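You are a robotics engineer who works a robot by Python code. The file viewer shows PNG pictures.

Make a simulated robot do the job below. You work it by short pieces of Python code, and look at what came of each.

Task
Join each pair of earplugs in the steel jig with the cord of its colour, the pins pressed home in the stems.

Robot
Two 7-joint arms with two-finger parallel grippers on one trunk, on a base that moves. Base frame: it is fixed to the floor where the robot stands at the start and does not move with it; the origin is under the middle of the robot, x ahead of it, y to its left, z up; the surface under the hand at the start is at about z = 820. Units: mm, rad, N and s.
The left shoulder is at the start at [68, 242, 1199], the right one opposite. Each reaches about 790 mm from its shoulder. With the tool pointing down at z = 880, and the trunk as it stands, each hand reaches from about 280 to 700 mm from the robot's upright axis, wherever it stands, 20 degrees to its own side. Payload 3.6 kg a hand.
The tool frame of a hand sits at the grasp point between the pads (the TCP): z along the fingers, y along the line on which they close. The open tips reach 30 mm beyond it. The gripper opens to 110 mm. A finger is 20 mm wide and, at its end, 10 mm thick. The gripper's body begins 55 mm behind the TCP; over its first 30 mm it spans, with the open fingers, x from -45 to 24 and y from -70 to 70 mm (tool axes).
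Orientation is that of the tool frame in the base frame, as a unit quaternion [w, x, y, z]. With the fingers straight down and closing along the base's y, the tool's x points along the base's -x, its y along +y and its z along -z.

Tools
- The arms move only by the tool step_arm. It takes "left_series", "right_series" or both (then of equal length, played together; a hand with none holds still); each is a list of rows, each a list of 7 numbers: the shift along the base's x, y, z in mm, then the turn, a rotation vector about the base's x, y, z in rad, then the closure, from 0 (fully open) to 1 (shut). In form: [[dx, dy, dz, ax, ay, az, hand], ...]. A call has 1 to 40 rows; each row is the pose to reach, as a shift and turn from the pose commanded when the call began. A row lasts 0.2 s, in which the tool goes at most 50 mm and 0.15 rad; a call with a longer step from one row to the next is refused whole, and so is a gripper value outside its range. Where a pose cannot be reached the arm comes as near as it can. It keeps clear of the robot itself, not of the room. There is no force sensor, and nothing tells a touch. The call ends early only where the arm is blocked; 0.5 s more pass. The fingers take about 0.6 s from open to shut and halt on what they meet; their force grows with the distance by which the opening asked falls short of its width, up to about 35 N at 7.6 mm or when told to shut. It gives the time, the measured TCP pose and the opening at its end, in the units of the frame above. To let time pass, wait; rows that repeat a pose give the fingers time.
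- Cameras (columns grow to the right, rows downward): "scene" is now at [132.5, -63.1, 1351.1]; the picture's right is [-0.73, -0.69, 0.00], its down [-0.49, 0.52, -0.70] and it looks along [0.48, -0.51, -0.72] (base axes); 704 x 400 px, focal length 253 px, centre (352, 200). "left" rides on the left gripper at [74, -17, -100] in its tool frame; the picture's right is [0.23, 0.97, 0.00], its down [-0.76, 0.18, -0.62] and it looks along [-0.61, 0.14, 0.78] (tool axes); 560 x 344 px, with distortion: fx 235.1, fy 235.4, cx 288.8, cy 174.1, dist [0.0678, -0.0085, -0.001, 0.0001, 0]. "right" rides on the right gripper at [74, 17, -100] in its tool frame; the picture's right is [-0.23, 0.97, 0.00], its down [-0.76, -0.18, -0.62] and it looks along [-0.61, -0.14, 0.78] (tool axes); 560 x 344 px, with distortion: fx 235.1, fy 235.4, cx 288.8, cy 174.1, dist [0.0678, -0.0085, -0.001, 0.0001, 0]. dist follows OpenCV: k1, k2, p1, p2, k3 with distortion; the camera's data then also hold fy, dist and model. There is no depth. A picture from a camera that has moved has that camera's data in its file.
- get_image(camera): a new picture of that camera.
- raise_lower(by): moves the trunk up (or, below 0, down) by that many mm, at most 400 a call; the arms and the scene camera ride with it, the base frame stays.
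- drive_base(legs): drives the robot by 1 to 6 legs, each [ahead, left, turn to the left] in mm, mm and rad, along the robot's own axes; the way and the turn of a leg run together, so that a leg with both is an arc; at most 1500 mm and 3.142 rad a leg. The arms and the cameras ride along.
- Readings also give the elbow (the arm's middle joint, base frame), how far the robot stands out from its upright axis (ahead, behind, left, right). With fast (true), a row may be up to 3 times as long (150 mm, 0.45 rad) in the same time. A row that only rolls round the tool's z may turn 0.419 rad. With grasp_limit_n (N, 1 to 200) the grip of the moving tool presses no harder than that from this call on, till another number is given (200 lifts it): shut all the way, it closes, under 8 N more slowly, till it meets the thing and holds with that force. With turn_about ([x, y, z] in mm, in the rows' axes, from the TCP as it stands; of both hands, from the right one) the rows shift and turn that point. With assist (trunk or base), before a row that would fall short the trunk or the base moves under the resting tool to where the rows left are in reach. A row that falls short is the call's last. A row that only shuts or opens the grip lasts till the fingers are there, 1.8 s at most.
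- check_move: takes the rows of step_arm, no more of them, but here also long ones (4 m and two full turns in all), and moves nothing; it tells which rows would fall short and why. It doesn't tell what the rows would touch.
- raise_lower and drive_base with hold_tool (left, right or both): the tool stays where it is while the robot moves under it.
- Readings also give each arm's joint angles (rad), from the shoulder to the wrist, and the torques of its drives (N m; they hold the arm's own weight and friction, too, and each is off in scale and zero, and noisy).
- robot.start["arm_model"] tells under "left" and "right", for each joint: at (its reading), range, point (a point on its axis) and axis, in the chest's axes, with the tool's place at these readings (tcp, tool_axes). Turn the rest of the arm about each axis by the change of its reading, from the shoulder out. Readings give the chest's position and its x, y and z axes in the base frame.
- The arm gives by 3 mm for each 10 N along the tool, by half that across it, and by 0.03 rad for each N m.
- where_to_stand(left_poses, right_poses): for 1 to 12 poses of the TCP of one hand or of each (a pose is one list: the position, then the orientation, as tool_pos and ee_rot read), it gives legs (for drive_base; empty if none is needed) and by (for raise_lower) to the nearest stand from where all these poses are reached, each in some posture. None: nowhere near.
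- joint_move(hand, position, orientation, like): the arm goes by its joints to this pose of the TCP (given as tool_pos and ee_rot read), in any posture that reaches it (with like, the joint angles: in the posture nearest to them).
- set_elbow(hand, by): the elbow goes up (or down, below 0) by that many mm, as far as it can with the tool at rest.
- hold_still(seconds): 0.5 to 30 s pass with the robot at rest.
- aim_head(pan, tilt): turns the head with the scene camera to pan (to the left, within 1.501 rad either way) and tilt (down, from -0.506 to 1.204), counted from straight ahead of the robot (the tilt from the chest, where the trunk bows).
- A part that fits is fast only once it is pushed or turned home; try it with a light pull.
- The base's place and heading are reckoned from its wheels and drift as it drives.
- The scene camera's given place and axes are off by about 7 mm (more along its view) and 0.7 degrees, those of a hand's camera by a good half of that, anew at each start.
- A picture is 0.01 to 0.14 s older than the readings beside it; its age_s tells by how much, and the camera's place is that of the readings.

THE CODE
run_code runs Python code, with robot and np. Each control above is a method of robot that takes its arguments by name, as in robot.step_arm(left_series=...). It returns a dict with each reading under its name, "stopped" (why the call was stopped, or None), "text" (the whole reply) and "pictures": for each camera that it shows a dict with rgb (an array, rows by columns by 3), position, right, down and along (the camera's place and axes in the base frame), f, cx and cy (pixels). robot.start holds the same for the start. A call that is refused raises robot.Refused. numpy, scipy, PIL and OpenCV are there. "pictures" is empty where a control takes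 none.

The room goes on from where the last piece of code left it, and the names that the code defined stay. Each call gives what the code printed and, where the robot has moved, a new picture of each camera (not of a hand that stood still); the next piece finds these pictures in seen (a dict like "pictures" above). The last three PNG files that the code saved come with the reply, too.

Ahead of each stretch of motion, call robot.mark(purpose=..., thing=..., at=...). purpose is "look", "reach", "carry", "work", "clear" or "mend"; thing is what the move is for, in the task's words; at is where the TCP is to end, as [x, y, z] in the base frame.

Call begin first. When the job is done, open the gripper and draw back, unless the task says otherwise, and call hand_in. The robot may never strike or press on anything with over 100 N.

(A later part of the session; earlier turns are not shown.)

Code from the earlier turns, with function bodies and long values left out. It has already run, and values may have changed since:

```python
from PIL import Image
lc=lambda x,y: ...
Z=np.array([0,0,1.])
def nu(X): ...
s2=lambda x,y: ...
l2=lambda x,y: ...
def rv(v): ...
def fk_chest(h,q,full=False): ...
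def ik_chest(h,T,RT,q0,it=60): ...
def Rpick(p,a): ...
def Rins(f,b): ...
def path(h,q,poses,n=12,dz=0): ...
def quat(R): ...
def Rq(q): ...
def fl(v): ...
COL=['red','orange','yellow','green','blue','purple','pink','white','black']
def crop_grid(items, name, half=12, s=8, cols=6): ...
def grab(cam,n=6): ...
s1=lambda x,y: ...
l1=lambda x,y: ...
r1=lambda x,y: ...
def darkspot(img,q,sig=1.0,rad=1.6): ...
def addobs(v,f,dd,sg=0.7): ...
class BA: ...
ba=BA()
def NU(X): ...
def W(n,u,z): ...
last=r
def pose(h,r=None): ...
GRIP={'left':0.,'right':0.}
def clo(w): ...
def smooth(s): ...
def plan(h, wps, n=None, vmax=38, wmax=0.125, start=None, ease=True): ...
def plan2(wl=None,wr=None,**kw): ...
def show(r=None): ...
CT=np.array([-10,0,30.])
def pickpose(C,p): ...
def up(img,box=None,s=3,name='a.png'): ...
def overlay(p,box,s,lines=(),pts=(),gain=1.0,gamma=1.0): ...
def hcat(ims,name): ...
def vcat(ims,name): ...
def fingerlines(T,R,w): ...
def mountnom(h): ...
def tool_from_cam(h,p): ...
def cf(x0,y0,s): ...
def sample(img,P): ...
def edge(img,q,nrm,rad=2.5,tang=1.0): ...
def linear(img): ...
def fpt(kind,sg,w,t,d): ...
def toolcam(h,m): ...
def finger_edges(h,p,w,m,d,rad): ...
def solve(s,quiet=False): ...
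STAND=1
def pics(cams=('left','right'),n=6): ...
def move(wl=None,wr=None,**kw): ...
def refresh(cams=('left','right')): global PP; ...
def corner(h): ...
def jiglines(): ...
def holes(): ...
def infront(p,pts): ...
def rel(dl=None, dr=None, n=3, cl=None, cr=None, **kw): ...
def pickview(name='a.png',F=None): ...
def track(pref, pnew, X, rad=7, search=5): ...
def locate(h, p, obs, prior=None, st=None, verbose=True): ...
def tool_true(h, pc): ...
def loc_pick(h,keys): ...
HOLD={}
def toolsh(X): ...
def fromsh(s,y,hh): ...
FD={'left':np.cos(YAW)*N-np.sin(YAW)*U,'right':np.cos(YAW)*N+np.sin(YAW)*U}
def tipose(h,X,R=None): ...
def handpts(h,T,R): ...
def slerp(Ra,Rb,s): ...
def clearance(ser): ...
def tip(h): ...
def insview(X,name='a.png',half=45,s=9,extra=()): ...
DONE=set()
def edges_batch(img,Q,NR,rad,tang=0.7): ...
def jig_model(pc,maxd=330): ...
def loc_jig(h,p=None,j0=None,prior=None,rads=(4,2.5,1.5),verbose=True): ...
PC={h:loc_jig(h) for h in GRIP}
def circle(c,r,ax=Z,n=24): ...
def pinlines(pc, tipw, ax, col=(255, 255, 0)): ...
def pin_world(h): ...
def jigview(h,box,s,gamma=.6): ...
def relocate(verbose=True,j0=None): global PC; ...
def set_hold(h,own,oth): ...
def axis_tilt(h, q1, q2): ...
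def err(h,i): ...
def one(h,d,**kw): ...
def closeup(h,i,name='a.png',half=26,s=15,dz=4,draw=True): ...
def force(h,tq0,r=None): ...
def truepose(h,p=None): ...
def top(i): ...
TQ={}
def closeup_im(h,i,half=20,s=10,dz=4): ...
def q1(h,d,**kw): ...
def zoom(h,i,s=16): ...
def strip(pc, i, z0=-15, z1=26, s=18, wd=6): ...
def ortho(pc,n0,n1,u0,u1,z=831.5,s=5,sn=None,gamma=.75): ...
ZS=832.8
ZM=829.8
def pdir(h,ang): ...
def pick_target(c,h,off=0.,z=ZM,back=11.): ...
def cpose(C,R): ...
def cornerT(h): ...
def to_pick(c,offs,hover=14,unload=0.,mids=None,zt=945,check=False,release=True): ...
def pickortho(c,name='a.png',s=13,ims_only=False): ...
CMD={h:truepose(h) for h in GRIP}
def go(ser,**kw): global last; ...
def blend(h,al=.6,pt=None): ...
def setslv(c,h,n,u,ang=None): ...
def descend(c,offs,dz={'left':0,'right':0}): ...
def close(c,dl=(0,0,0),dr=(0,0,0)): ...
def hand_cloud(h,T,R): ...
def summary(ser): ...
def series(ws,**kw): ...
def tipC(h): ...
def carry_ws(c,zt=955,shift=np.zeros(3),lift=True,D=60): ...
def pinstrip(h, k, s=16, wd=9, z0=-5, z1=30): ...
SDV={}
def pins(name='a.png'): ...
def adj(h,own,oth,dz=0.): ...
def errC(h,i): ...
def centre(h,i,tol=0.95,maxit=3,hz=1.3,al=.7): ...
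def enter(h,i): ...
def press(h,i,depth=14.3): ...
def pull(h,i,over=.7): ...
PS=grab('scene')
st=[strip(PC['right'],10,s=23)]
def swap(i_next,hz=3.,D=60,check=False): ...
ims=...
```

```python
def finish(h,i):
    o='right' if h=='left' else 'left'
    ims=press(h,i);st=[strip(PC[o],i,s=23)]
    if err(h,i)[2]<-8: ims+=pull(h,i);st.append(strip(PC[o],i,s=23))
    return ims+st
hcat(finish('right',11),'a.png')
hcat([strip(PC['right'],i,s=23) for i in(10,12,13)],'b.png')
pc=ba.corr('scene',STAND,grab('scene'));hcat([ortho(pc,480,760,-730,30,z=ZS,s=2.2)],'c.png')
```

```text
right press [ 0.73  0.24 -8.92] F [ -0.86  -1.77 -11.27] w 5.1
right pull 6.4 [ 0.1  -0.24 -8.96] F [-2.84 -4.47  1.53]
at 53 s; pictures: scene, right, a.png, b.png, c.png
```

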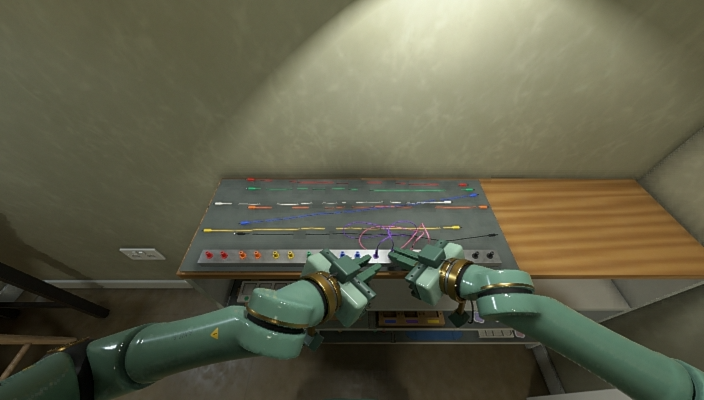

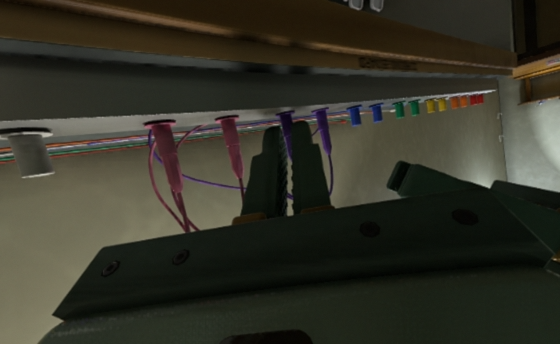

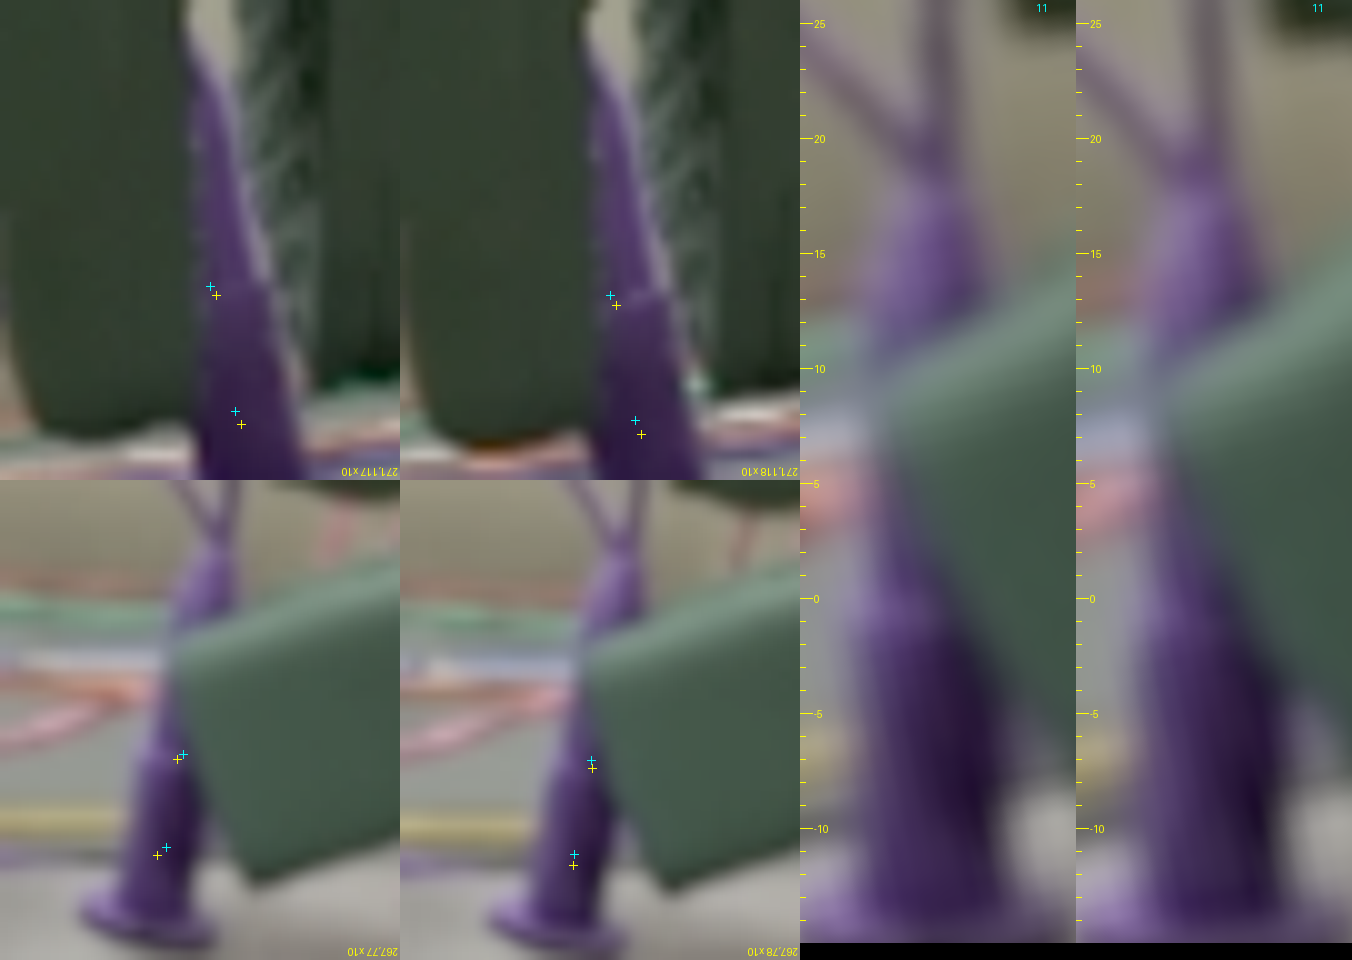

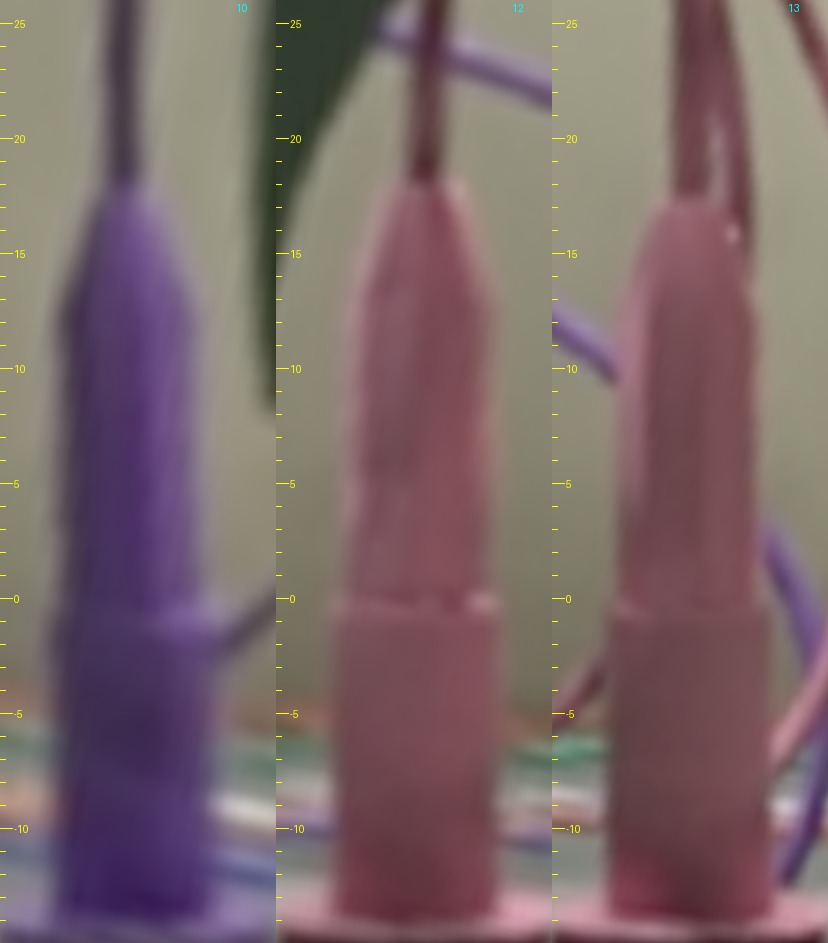

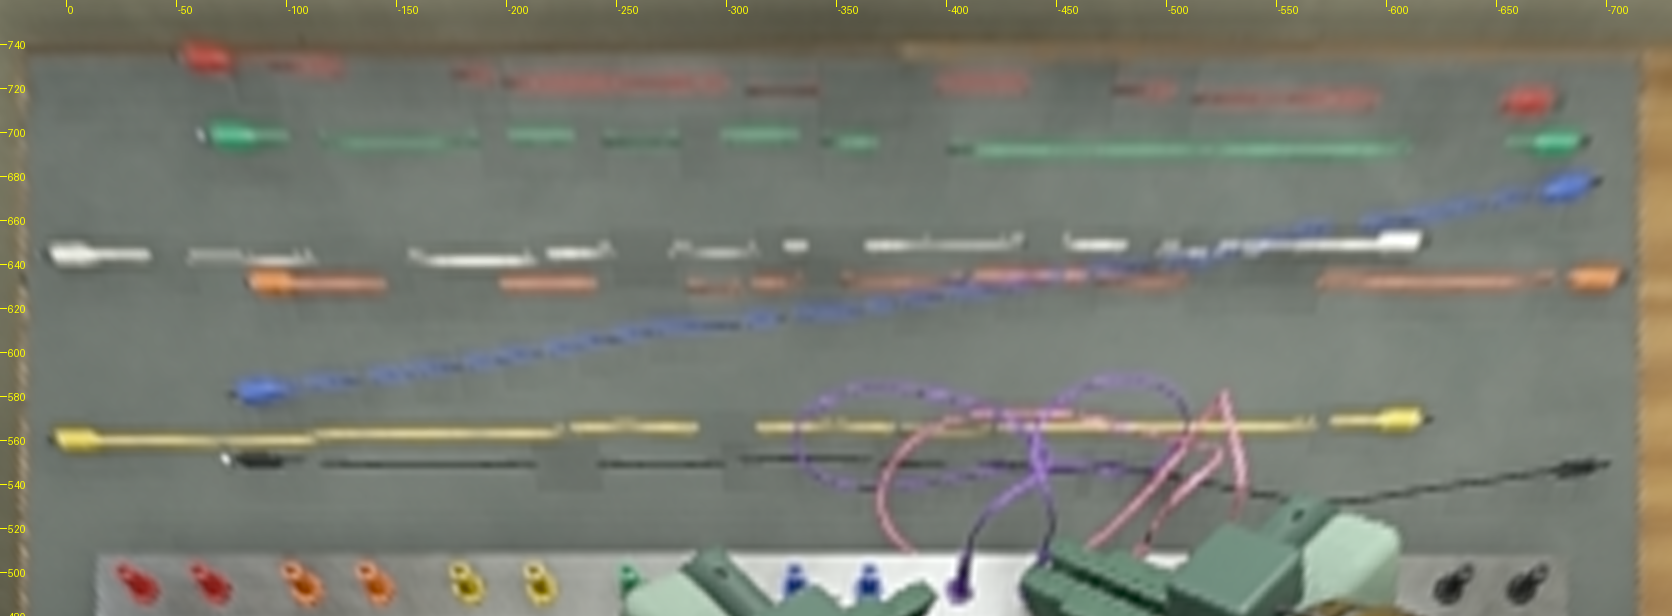

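```python
DONE.add(11)
def pick_ws(h,c,off,hover=14,zt=950,um=None,back=False,shift=np.zeros(3),start=None):
    T0,R0_=start or CMD[h];C0=NU(T0+R0_@CT);Cg,Rg=pick_target(c,h,off,ZM+hover);Cg=Cg-shift;g=NU(Cg);w=[];nf=447-NU(shift)[0]
    if back: w.append((*cpose(W(*C0)-FD[h]*20+Z*3,R0_),clo(14)))
    um=um if um is not None else C0[1]+(g[1]-C0[1])*.6
    w.append((*cpose(W(nf+8,um,zt-10),slerp(R0_,Rg,.45)),clo(14)))
    w.append((*cpose(W(g[0]-(g[0]-nf)*.25,g[1]+(um-g[1])*.08,zt-15),slerp(R0_,Rg,.9)),clo(14)))
    w.append((*cpose(Cg+Z*22,Rg),clo(14)));w.append((*cpose(Cg,Rg),clo(14)));return w
HOLD['left']=fromsh(18.5,0,2.5)
g=top(12)-Z*8.0;tl=tipC('left')
wl=[(*tipose('left',tl+Z*.5),clo(14)),(*tipose('left',W(446,-425,880)),clo(14)),(*tipose('left',g-FD['left']*32+Z*4),clo(14)),(*tipose('left',g),clo(14))]
wr=pick_ws('right','yellow',0.,back=True,um=-575)
GRIP['right']=clo(14);sr=plan('right',wr,start=CMD['right']);GRIP['right']=1.
n=len(sr);sl=[fl([0,0,0,0,0,0,clo(14)])]*(n-11)+plan('left',wl[1:],n=11,start=CMD['left'])
ser=dict(left_series=[fl([0,0,0,0,0,0,clo(14)])]+sl,right_series=[fl([0,0,0,0,0,0,clo(14)])]+sr)
print(robot.check_move(**ser)['text']);summary(ser)
```

```text
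every row is in reach
rows 20 hand gap 46
left max n 497.0 tips [(440, -392, 902), (440, -392, 902), (440, -392, 902), (440, -392, 902), (440, -392, 902), (441, -403, 899), (444, -424, 889), (453, -442, 875), (465, -459, 867), (479, -472, 865)] body min z over jig 890.0
right max n 622.0 tips [(481, -438, 865), (464, -461, 870), (454, -505, 892), (451, -548, 920), (451, -580, 937), (461, -596, 936), (488, -604, 937), (521, -608, 938), (554, -610, 920), (568, -611, 858)] body min z over jig 889.0
at 53 s; pictures: scene
```

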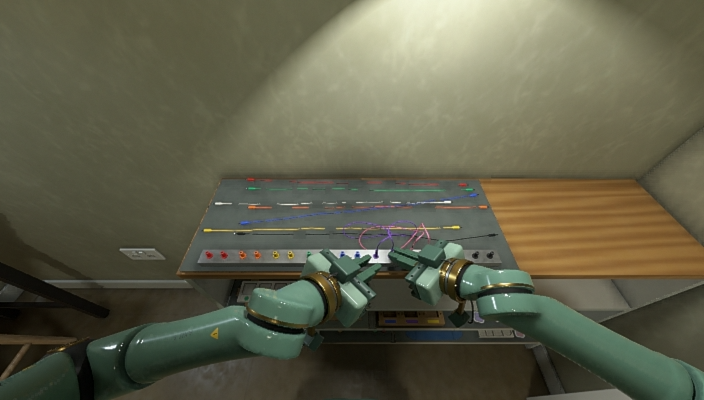

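```python
def boxdist(P,lo,hi): return np.linalg.norm(np.maximum(np.maximum(np.array(lo)-P,P-np.array(hi)),0),axis=1)
def plugclear(ser,shift=np.zeros(3)):
    out={}
    for h in GRIP:
        if h+'_series' not in ser: continue
        rows=np.array([[0,0,0,0,0,0,GRIP[h]]]+ser[h+'_series']);T0,R0_=CMD[h];best={};cs=-1 if h=='left' else 1
        for k in range(len(rows)-1):
            for a in(.33,.66,1):
                r_=rows[k]*(1-a)+rows[k+1]*a;T=T0+r_[:3]+shift;R=rv(r_[3:6])@R0_;w=max(110*(1-r_[6]),5)/2
                for i in range(18):
                    P=(top(i)+np.outer(np.arange(-12,(22 if i in DONE else 1),3.),Z)-T)@R;Pa=P.copy();Pa[:,1]=np.abs(Pa[:,1]);Pc=P.copy();Pc[:,1]*=cs
                    d=min(boxdist(Pa,[-10,w,8],[10,w+10.5,30]).min(),boxdist(Pa,[-10,w,-55],[10,w+15,9]).min(),boxdist(P,[-45,-54,-115],[24,54,-55]).min(),boxdist(Pc,[60,0,-135],[110,45,-88]).min())-3.3
                    if d<best.get(i,(9,))[0]: best[i]=(round(float(d),1),k)
        out[h]=best
    print('near plugs',out)
def pick_ws(h,c,off,hover=14,zt=950,um=None,back=False,shift=np.zeros(3),start=None):
    T0,R0_=start or CMD[h];C0=NU(T0+R0_@CT);Cg,Rg=pick_target(c,h,off,ZM+hover);Cg=Cg-shift;g=NU(Cg);w=[];nf=447-NU(shift)[0]
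    if back: w.append((*cpose(W(*C0)-FD[h]*42+Z*5,R0_),clo(14)))
    um=um if um is not None else C0[1]+(g[1]-C0[1])*.6
    w.append((*cpose(W(nf+3,um,zt-10),slerp(R0_,Rg,.45)),clo(14)))
    w.append((*cpose(W(g[0]-(g[0]-nf)*.25,g[1]+(um-g[1])*.08,zt-15),slerp(R0_,Rg,.9)),clo(14)))
    w.append((*cpose(Cg+Z*22,Rg),clo(14)));w.append((*cpose(Cg,Rg),clo(14)));return w
wr=pick_ws('right','yellow',0.,back=True,um=-575)
GRIP['right']=clo(14);sr=plan('right',wr,start=CMD['right']);GRIP['right']=1.
n=len(sr);sl=[fl([0,0,0,0,0,0,clo(14)])]*(n-11)+plan('left',wl[1:],n=11,start=CMD['left'])
ser=dict(left_series=[fl([0,0,0,0,0,0,clo(14)])]+sl,right_series=[fl([0,0,0,0,0,0,clo(14)])]+sr)
tx=robot.check_move(**ser)['text'];print(tx);summary(ser);plugclear(ser)
```

```text
every row is in reach
rows 21 hand gap 46
left max n 497.0 tips [(440, -392, 902), (440, -392, 902), (440, -392, 902), (440, -392, 902), (440, -392, 902), (440, -395, 901), (442, -414, 894), (448, -433, 882), (458, -450, 869), (473, -467, 866), (482, -474, 865)] body min z over jig 890.0
right max n 622.0 tips [(481, -438, 865), (454, -463, 869), (446, -501, 884), (445, -539, 911), (446, -571, 933), (449, -591, 937), (472, -601, 936), (505, -606, 937), (537, -610, 939), (567, -611, 879), (568, -611, 849)] body min z over jig 889.0
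near plugs {'left': {11: (3.0, 20), 12: (3.5, 19)}, 'right': {11: (-0.9, 0), 12: (3.0, 0)}}
at 53 s; pictures: scene
```

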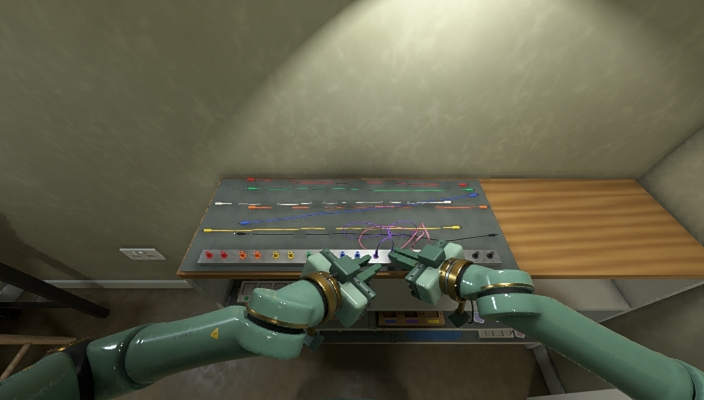

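```python
robot.mark(purpose='mend',thing='pink cord, left pin (press home again)',at=fl(wl[-1][0]))
go(ser);refresh();show();PC['left']=loc_jig('left');print(err('left',12),errC('left',12))
hcat([overlay(PC['left'],(240,90,340,190),8,pts=[(top(12),(0,255,255)),(pin_world('left')[0],(255,255,0))],gamma=.6).transpose(Image.ROTATE_180),strip(PC['left'],12),pickortho('yellow',ims_only=True)[1]],'a.png')
```

```text
left [ 462.34 -454.18  879.3 ] w 14.2 q [0.609, 0.237, -1.269, 1.957, 0.262, -1.187, 1.031] elb [281.8  -64.05 924.7 ]
right [ 569.17 -596.38  874.5 ] w 14.6 q [1.293, 0.513, -1.492, 1.52, 1.857, -2.447, 0.353] elb [ 394.11 -721.68 1087.8 ]
t 57.5 base [-30.6, -353.1, -0.276] chest [16.4, -369.1, 1200.9]
left jit [ 0.91  0.44 -0.23] [ 1.47  0.68 -1.42] [ 0.16 -0.18] med 0.17 116 {9: -0.0, 10: 0.03, 11: 0.17, 14: -0.7, 15: -0.52, 16: 0.13, 17: 0.22}
[-2.16  1.27 -9.91] [ 0. -0. -8.]
left corner [ 483.31 -476.59  871.59] sleeve {'n': np.float64(559.18), 'u': np.float64(3.08), 'ang': 0.0}
right corner [ 568.5  -604.51  843.62] sleeve {'n': np.float64(568.11), 'u': np.float64(-613.87), 'ang': 0.0}
at 58 s; pictures: scene, right, left, a.png
```

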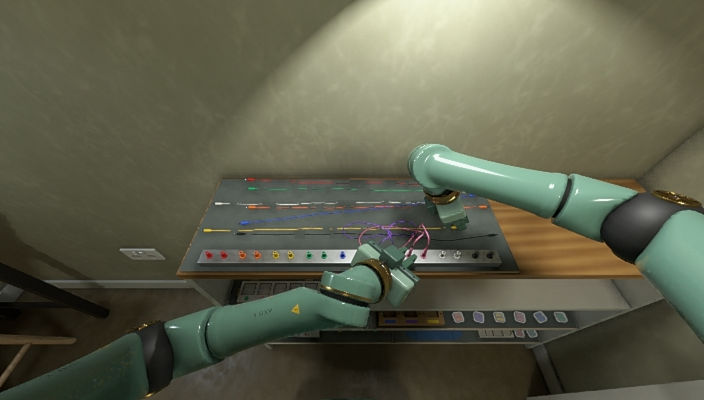

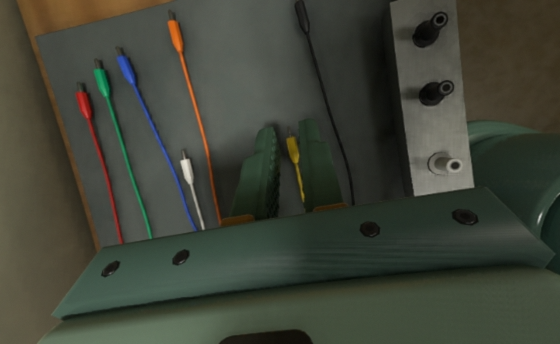

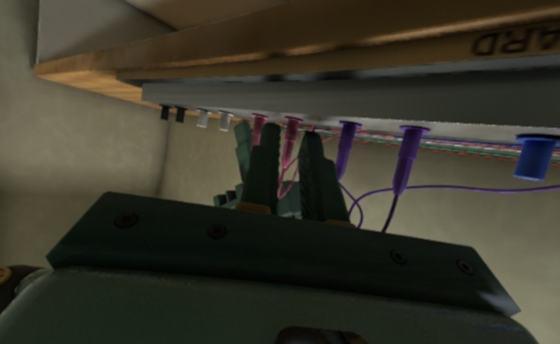

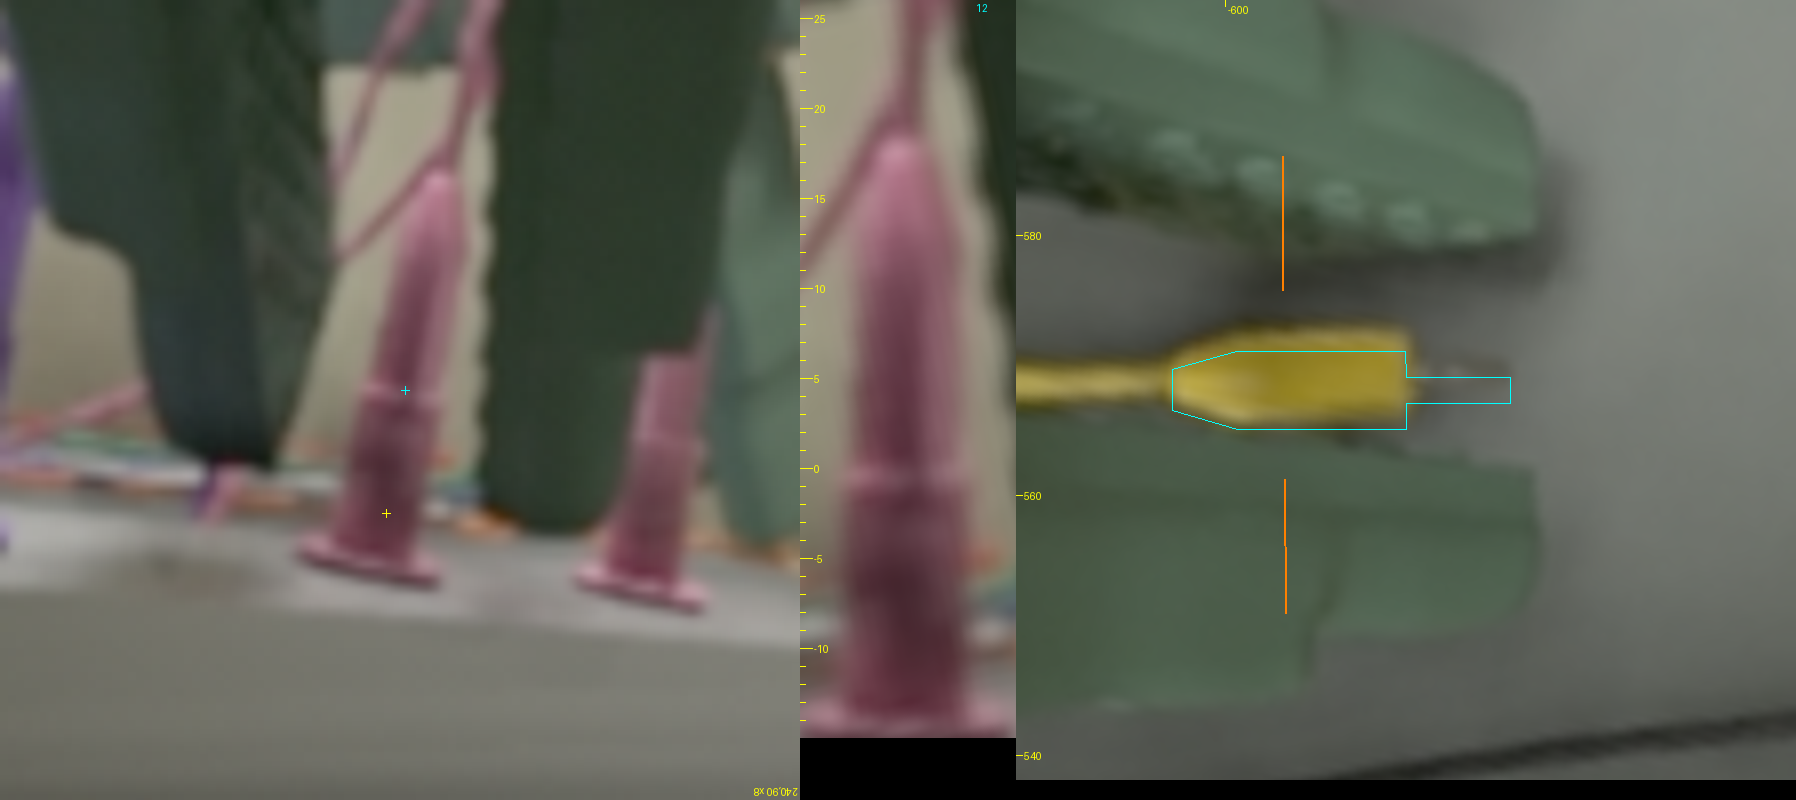

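```python
blend('left',.85,HOLD['left']);ec=errC('left',12);d=W(-ec[0],-ec[1],-8.0-ec[2])
go({'left_series':[fl([*d,0,0,0,GRIP['left']]),fl([*d,0,0,0,1])]},grasp_limit_n=25);refresh(('left',));PC['left']=loc_jig('left',verbose=False)
TQ['left']=np.array(last['left_joint torques']);e0=err('left',12);print(e0,last['left_width']);ims=[strip(PC['left'],12,s=23)]
go({'left_series':[fl([0,0,-3,0,0,0,1]),fl([0,0,-5.6,0,0,0,1])]});refresh(('left',));PC['left']=loc_jig('left',verbose=False)
print(err('left',12),force('left',TQ['left']));ims.append(strip(PC['left'],12,s=23));hcat(ims,'a.png')
```

```text
[-0.52 -0.14 -7.96] 5.5
[-0.57 -0.33 -8.53] [-1.96  1.82 -8.85]
at 59 s; pictures: scene, left, a.png
```

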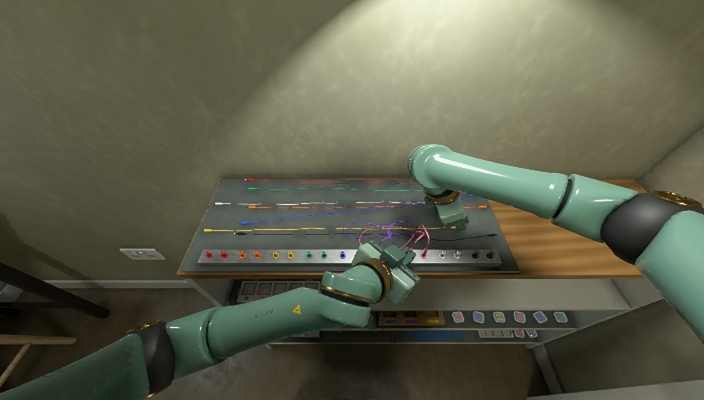

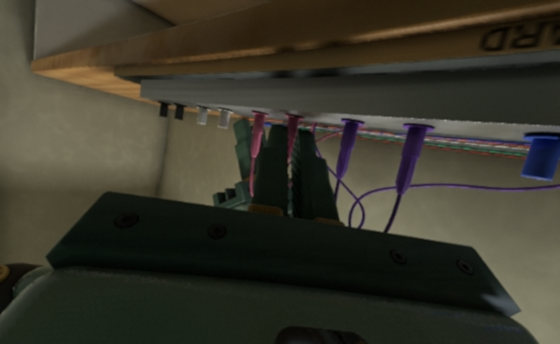

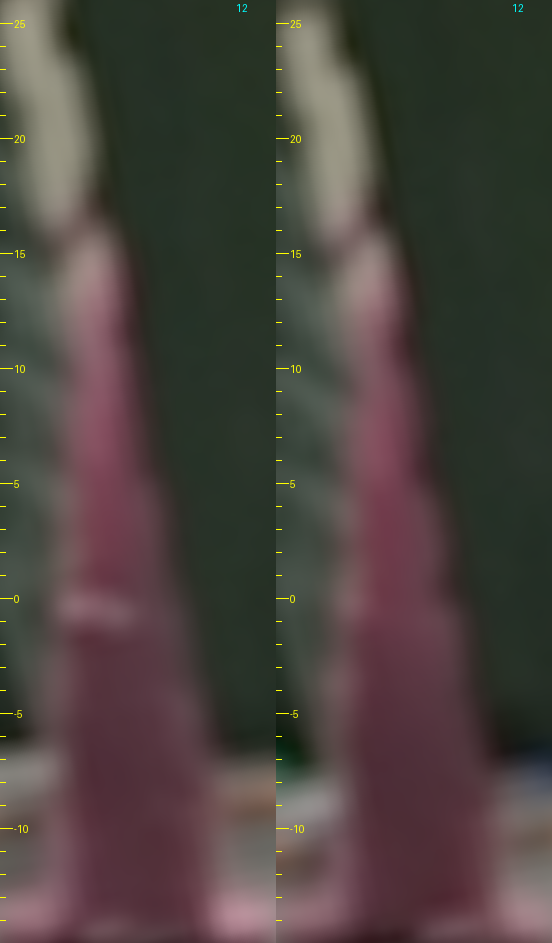

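```python
T0,R0_=CMD['left'];st=(T0+Z*4.6,R0_)
wl=pick_ws('left','yellow',0.,back=True,um=-200,start=st)
g0=GRIP['left'];GRIP['left']=clo(14);sl=plan('left',wl,start=st);GRIP['left']=g0
sl=[fl([0,0,4.6,0,0,0,1]),fl([0,0,4.6,0,0,0,clo(14)])]+[fl(np.array(x)+[0,0,4.6,0,0,0,0]) for x in sl]
ser=dict(left_series=sl);tx=robot.check_move(**ser)['text'];print(len(sl),tx);plugclear(ser)
summary(dict(ser,right_series=[[0,0,0,0,0,0,0]]*len(sl)))
```

```text
23 every row is in reach
near plugs {'left': {11: (2.8, 1), 12: (-0.8, 1)}}
rows 23 hand gap 61
left max n 613.0 tips [(482, -474, 864), (474, -468, 865), (446, -423, 872), (437, -356, 892), (437, -284, 917), (443, -218, 935), (453, -160, 937), (475, -98, 936), (502, -45, 937), (531, -14, 939), (559, 0, 879), (559, 1, 849)] body min z over jig 889.0
right max n 622.0 tips [(568, -611, 849), (568, -611, 849), (568, -611, 849), (568, -611, 849), (568, -611, 849), (568, -611, 849), (568, -611, 849), (568, -611, 849), (568, -611, 849), (568, -611, 849), (568, -611, 849), (568, -611, 849)] body min z over jig 2000.0
at 59 s; pictures: scene
```

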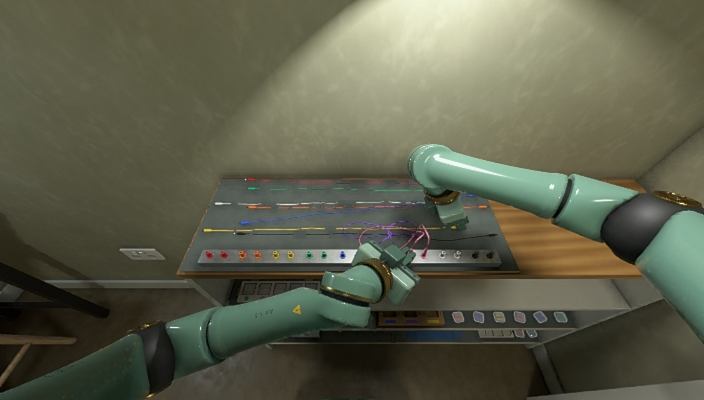

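```python
robot.mark(purpose='reach',thing='yellow cord, left sleeve',at=fl(wl[-1][0]))
go(ser);refresh();show();pickortho('yellow')
for h in GRIP: print(h,'cmd corner',NU(CMD[h][0]+CMD[h][1]@CT))
```

```text
left [558.98 -15.75 876.4 ] w 14.2 q [1.15, 0.749, -1.297, 1.639, 1.731, -2.438, 0.183] elb [ 349.06   83.21 1074.9 ]
right [ 568.16 -595.73  874.2 ] w 14.6 q [1.292, 0.515, -1.492, 1.522, 1.855, -2.447, 0.353] elb [ 394.11 -721.68 1087.8 ]
t 64.0 base [-30.6, -353.1, -0.276] chest [16.6, -369.2, 1200.7]
left corner [557.35 -11.   845.52] sleeve {'n': np.float64(559.18), 'u': np.float64(3.08), 'ang': 0.0}
right corner [ 569.05 -604.26  843.71] sleeve {'n': np.float64(568.11), 'u': np.float64(-613.87), 'ang': 0.0}
left cmd corner [559.18  -7.92 843.8 ]
right cmd corner [ 568.11 -602.87  843.8 ]
at 64 s; pictures: scene, left, a.png
```

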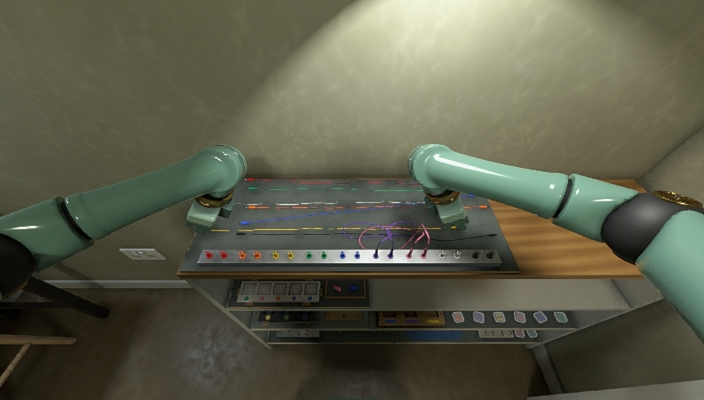

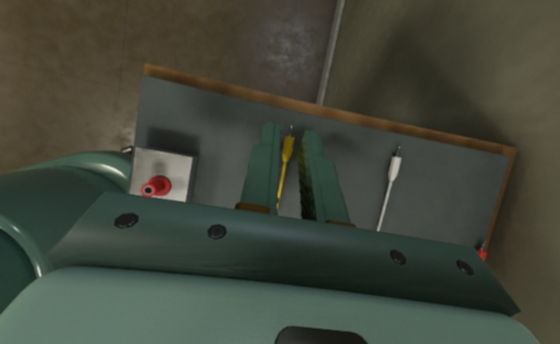

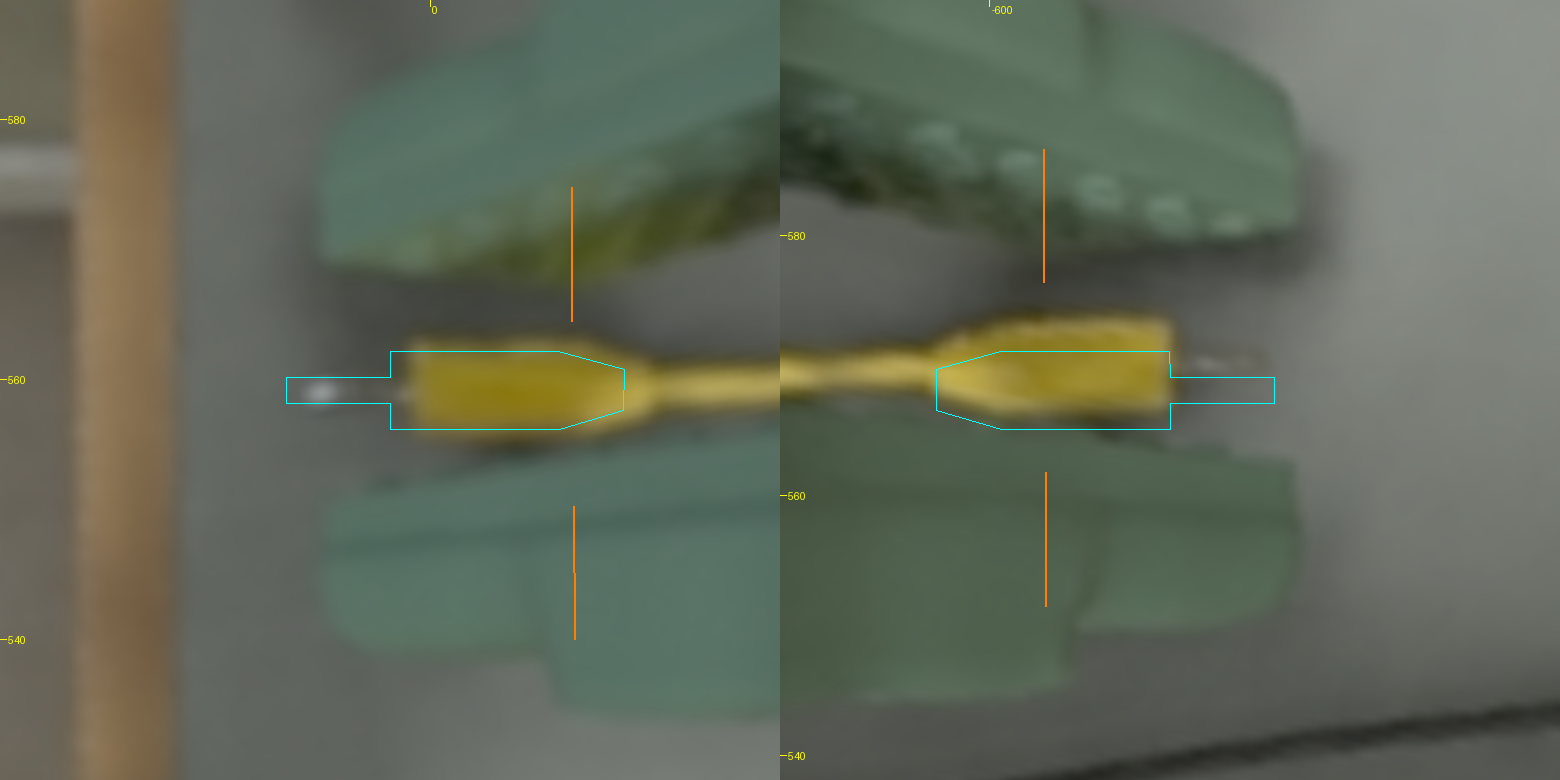

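```python
setslv('yellow','left',559.2,1.4);setslv('yellow','right',569.9,-614.)
for h in GRIP: blend(h,.8)
descend('yellow',{'left':0,'right':0});a=pickortho('yellow',s=10,ims_only=True)
if all(abs(NU(cornerT(h))[2]-ZM)<2 for h in GRIP): close('yellow')
b=pickortho('yellow',s=10,ims_only=True);vcat([hcat(a,'a.png'),hcat(b,'a.png')],'a.png')
```

```text
left corner [560.22  -7.51 829.91] sleeve {'n': 559.2, 'u': 1.4, 'ang': 0.0}
right corner [ 570.04 -601.31  830.04] sleeve {'n': 569.9, 'u': -614.0, 'ang': 0.0}
widths 5.6 5.2
left corner [560.55  -7.53 830.  ] sleeve {'n': 559.2, 'u': 1.4, 'ang': 0.0}
right corner [ 570.28 -600.65  830.05] sleeve {'n': 569.9, 'u': -614.0, 'ang': 0.0}
at 67 s; pictures: scene, right, left, a.png
```

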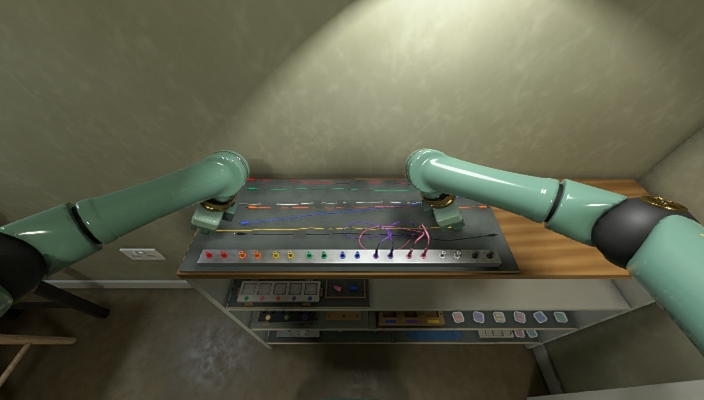

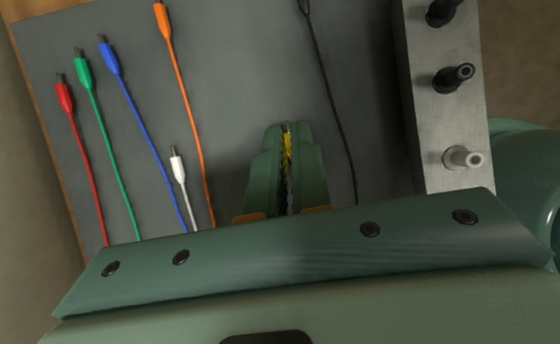

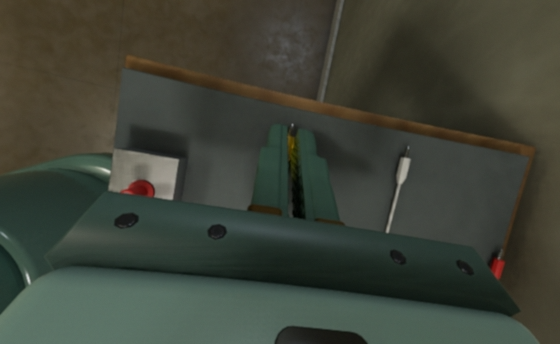

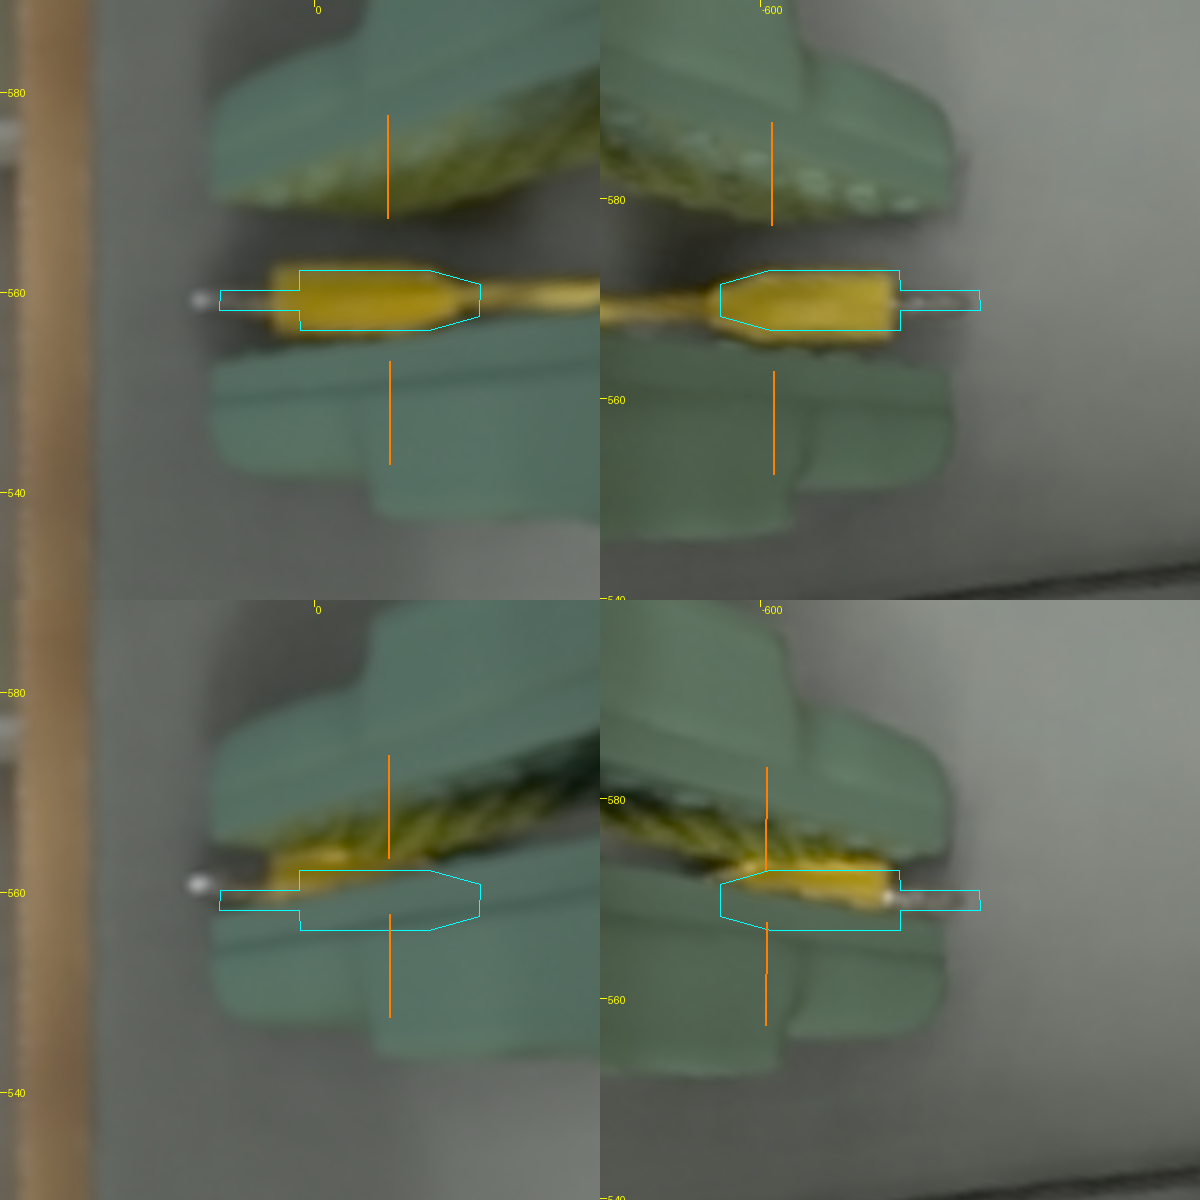

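```python
def carry(c,sl,sr,run=True,**kw):
    HOLD['left']=fromsh(sl,0,2.6);HOLD['right']=fromsh(sr,0,2.6)
    ws=carry_ws(c,**kw);ser=series(ws);tx=robot.check_move(**ser)['text'];print(tx);summary(ser);plugclear(ser)
    if run and tx.startswith('every'):
        robot.mark(purpose='carry',thing=c+' cord',at=fl(ws['left'][-1][0]))
        go(ser);refresh();show();relocate();pins()
for h in GRIP: print(blend(h,.4))
carry('yellow',19.9,20.1)
```

```text
[1.35 2.07 0.2 ]
[0.37 2.35 0.25]
every row is in reach
rows 21 hand gap 25
left max n 614.0 tips [(560, -2, 844), (559, -17, 902), (555, -36, 940), (551, -49, 952), (546, -60, 960), (540, -74, 965), (536, -101, 967), (534, -148, 966), (521, -176, 961), (485, -186, 908), (482, -186, 879)] body min z over jig 904.0
right max n 624.0 tips [(570, -609, 845), (569, -588, 902), (563, -550, 940), (556, -517, 952), (548, -484, 960), (540, -445, 965), (531, -384, 967), (522, -301, 966), (515, -242, 962), (460, -232, 925), (439, -232, 904)] body min z over jig 976.0
near plugs {'left': {4: (8.2, 20)}, 'right': {}}
left [ 468.98 -168.18  893.4 ] w 5.6 q [0.086, 1.028, -0.543, 2.278, 0.803, -0.613, 0.323] elb [ 151.22  149.5  1024.  ]
right [ 424.09 -248.72  920.6 ] w 5.2 q [0.651, 0.236, -1.344, 2.142, 0.326, -1.431, 1.176] elb [ 294.81 -637.26  934.4 ]
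t 71.5 base [-30.6, -353.1, -0.276] chest [16.2, -369.0, 1200.9]
left jit [-1.83  0.36  0.89] [ 2.97 -0.65  1.8 ] [ 0.06 -0.09] med 0.1 151 {2: -0.3, 3: -0.05, 4: 0.04, 5: 0.13, 6: 0.07, 7: 0.01, 8: 0.03, 9: -0.11}
right jit [-0.74 -0.27 -0.52] [1.7  1.22 0.79] [ 0.09 -0.08] med 0.11 153 {0: -0.0, 1: 0.05, 2: -0.05, 3: 0.0, 4: 0.26, 5: -0.07, 6: 0.05, 7: 0.03, 8: -0.11}
left s,y,h [19.9  0.   2.6] tip [ 487.12 -189.01  866.71]
right s,y,h [20.1  0.   2.6] tip [ 441.22 -230.01  893.12]
at 71 s; pictures: scene, right, left, a.png
```

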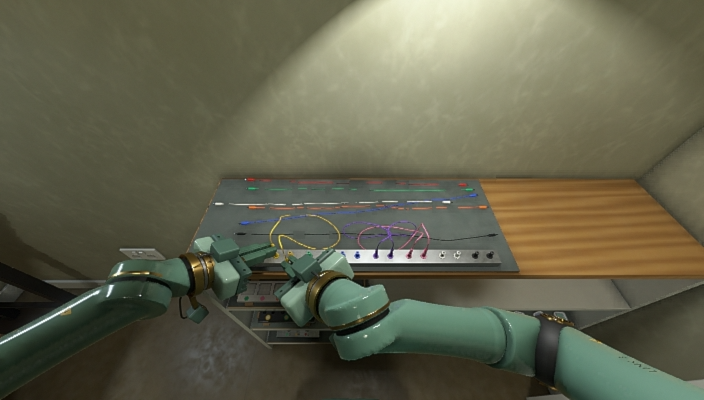

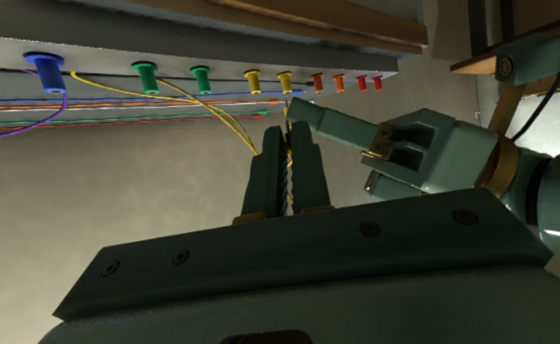

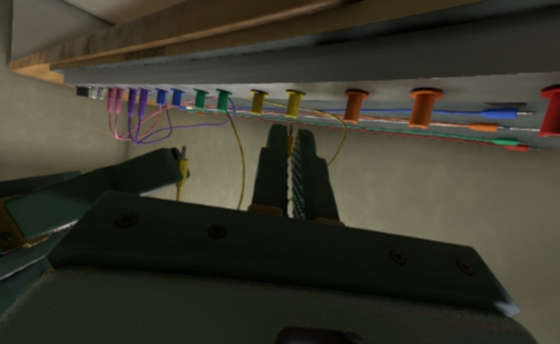

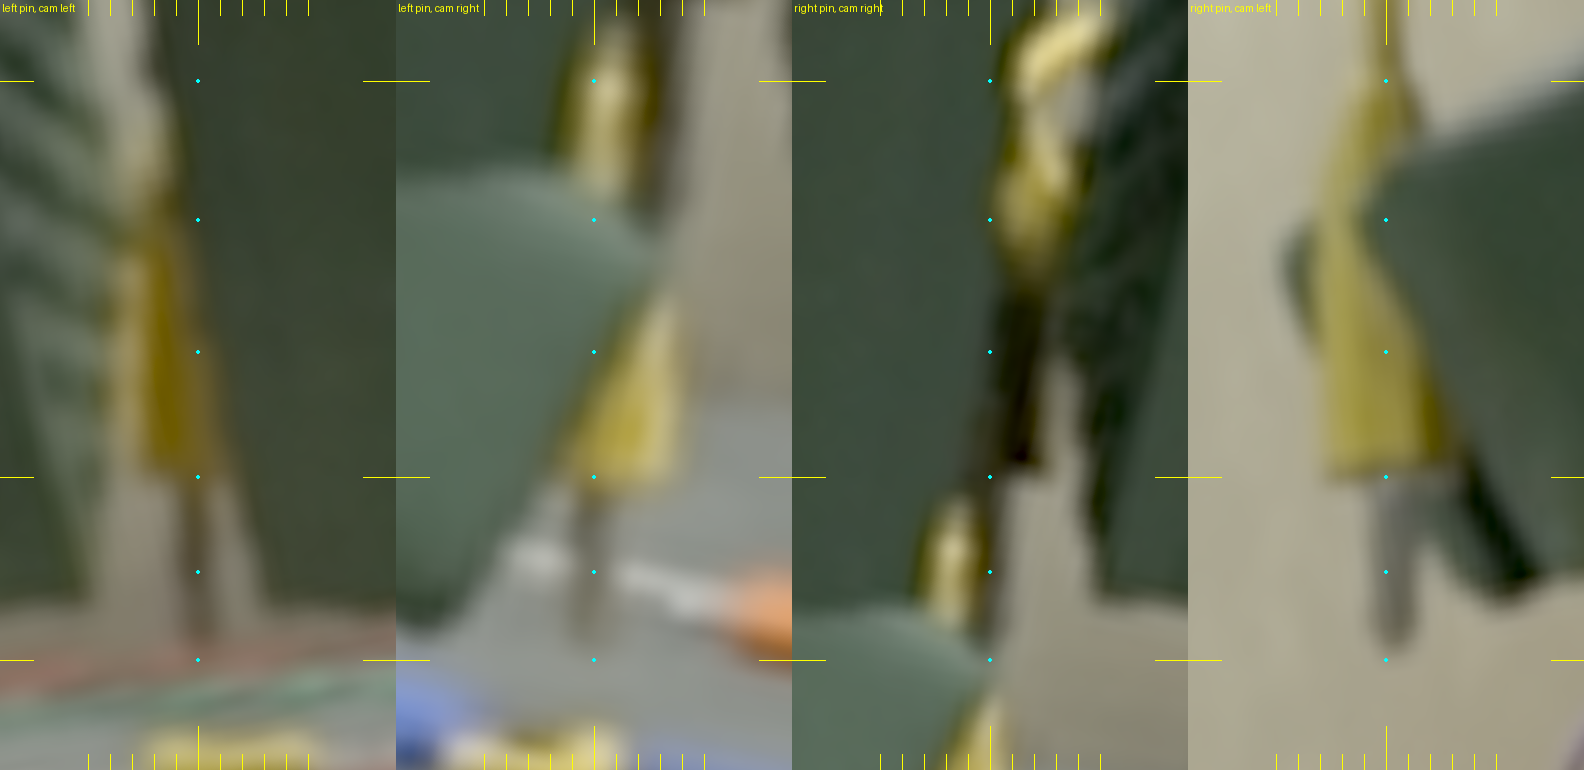

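```python
def insert(h,i,al=.7):
    ims=centre(h,i,al=al)[-1:]
    if np.hypot(*err(h,i)[:2])<1.5:
        ims+=enter(h,i);e=err(h,i)
        if e[2]<-1.5 and np.hypot(*e[:2])<.8: ims+=finish(h,i)[-3:]
    return ims
adj('left',0,-.2,0);adj('right',-.1,.4,.2);blend('right',.7,HOLD['right'])
hcat(insert('left',4),'a.png')
```

```text
left s,y,h [19.9  -0.02  2.8 ]
right s,y,h [19.9   0.14  2.98]
left centre [ 3.32 -0.73  3.7 ] [ 2.28 -0.47  4.09] -> [-0.53  1.01  1.33]
left enter [-0.53  1.01  1.33] [-0.32  0.61  1.32] -> [-0.39  0.24 -1.79] F [-3.12  3.86 -1.39]
left press [-1.09  0.16 -8.84] F [ -1.89   1.76 -10.28] w 5.6
left pull 6.5 [-1.48  0.43 -8.82] F [-5.24  3.71  3.62]
at 74 s; pictures: scene, left, a.png
```

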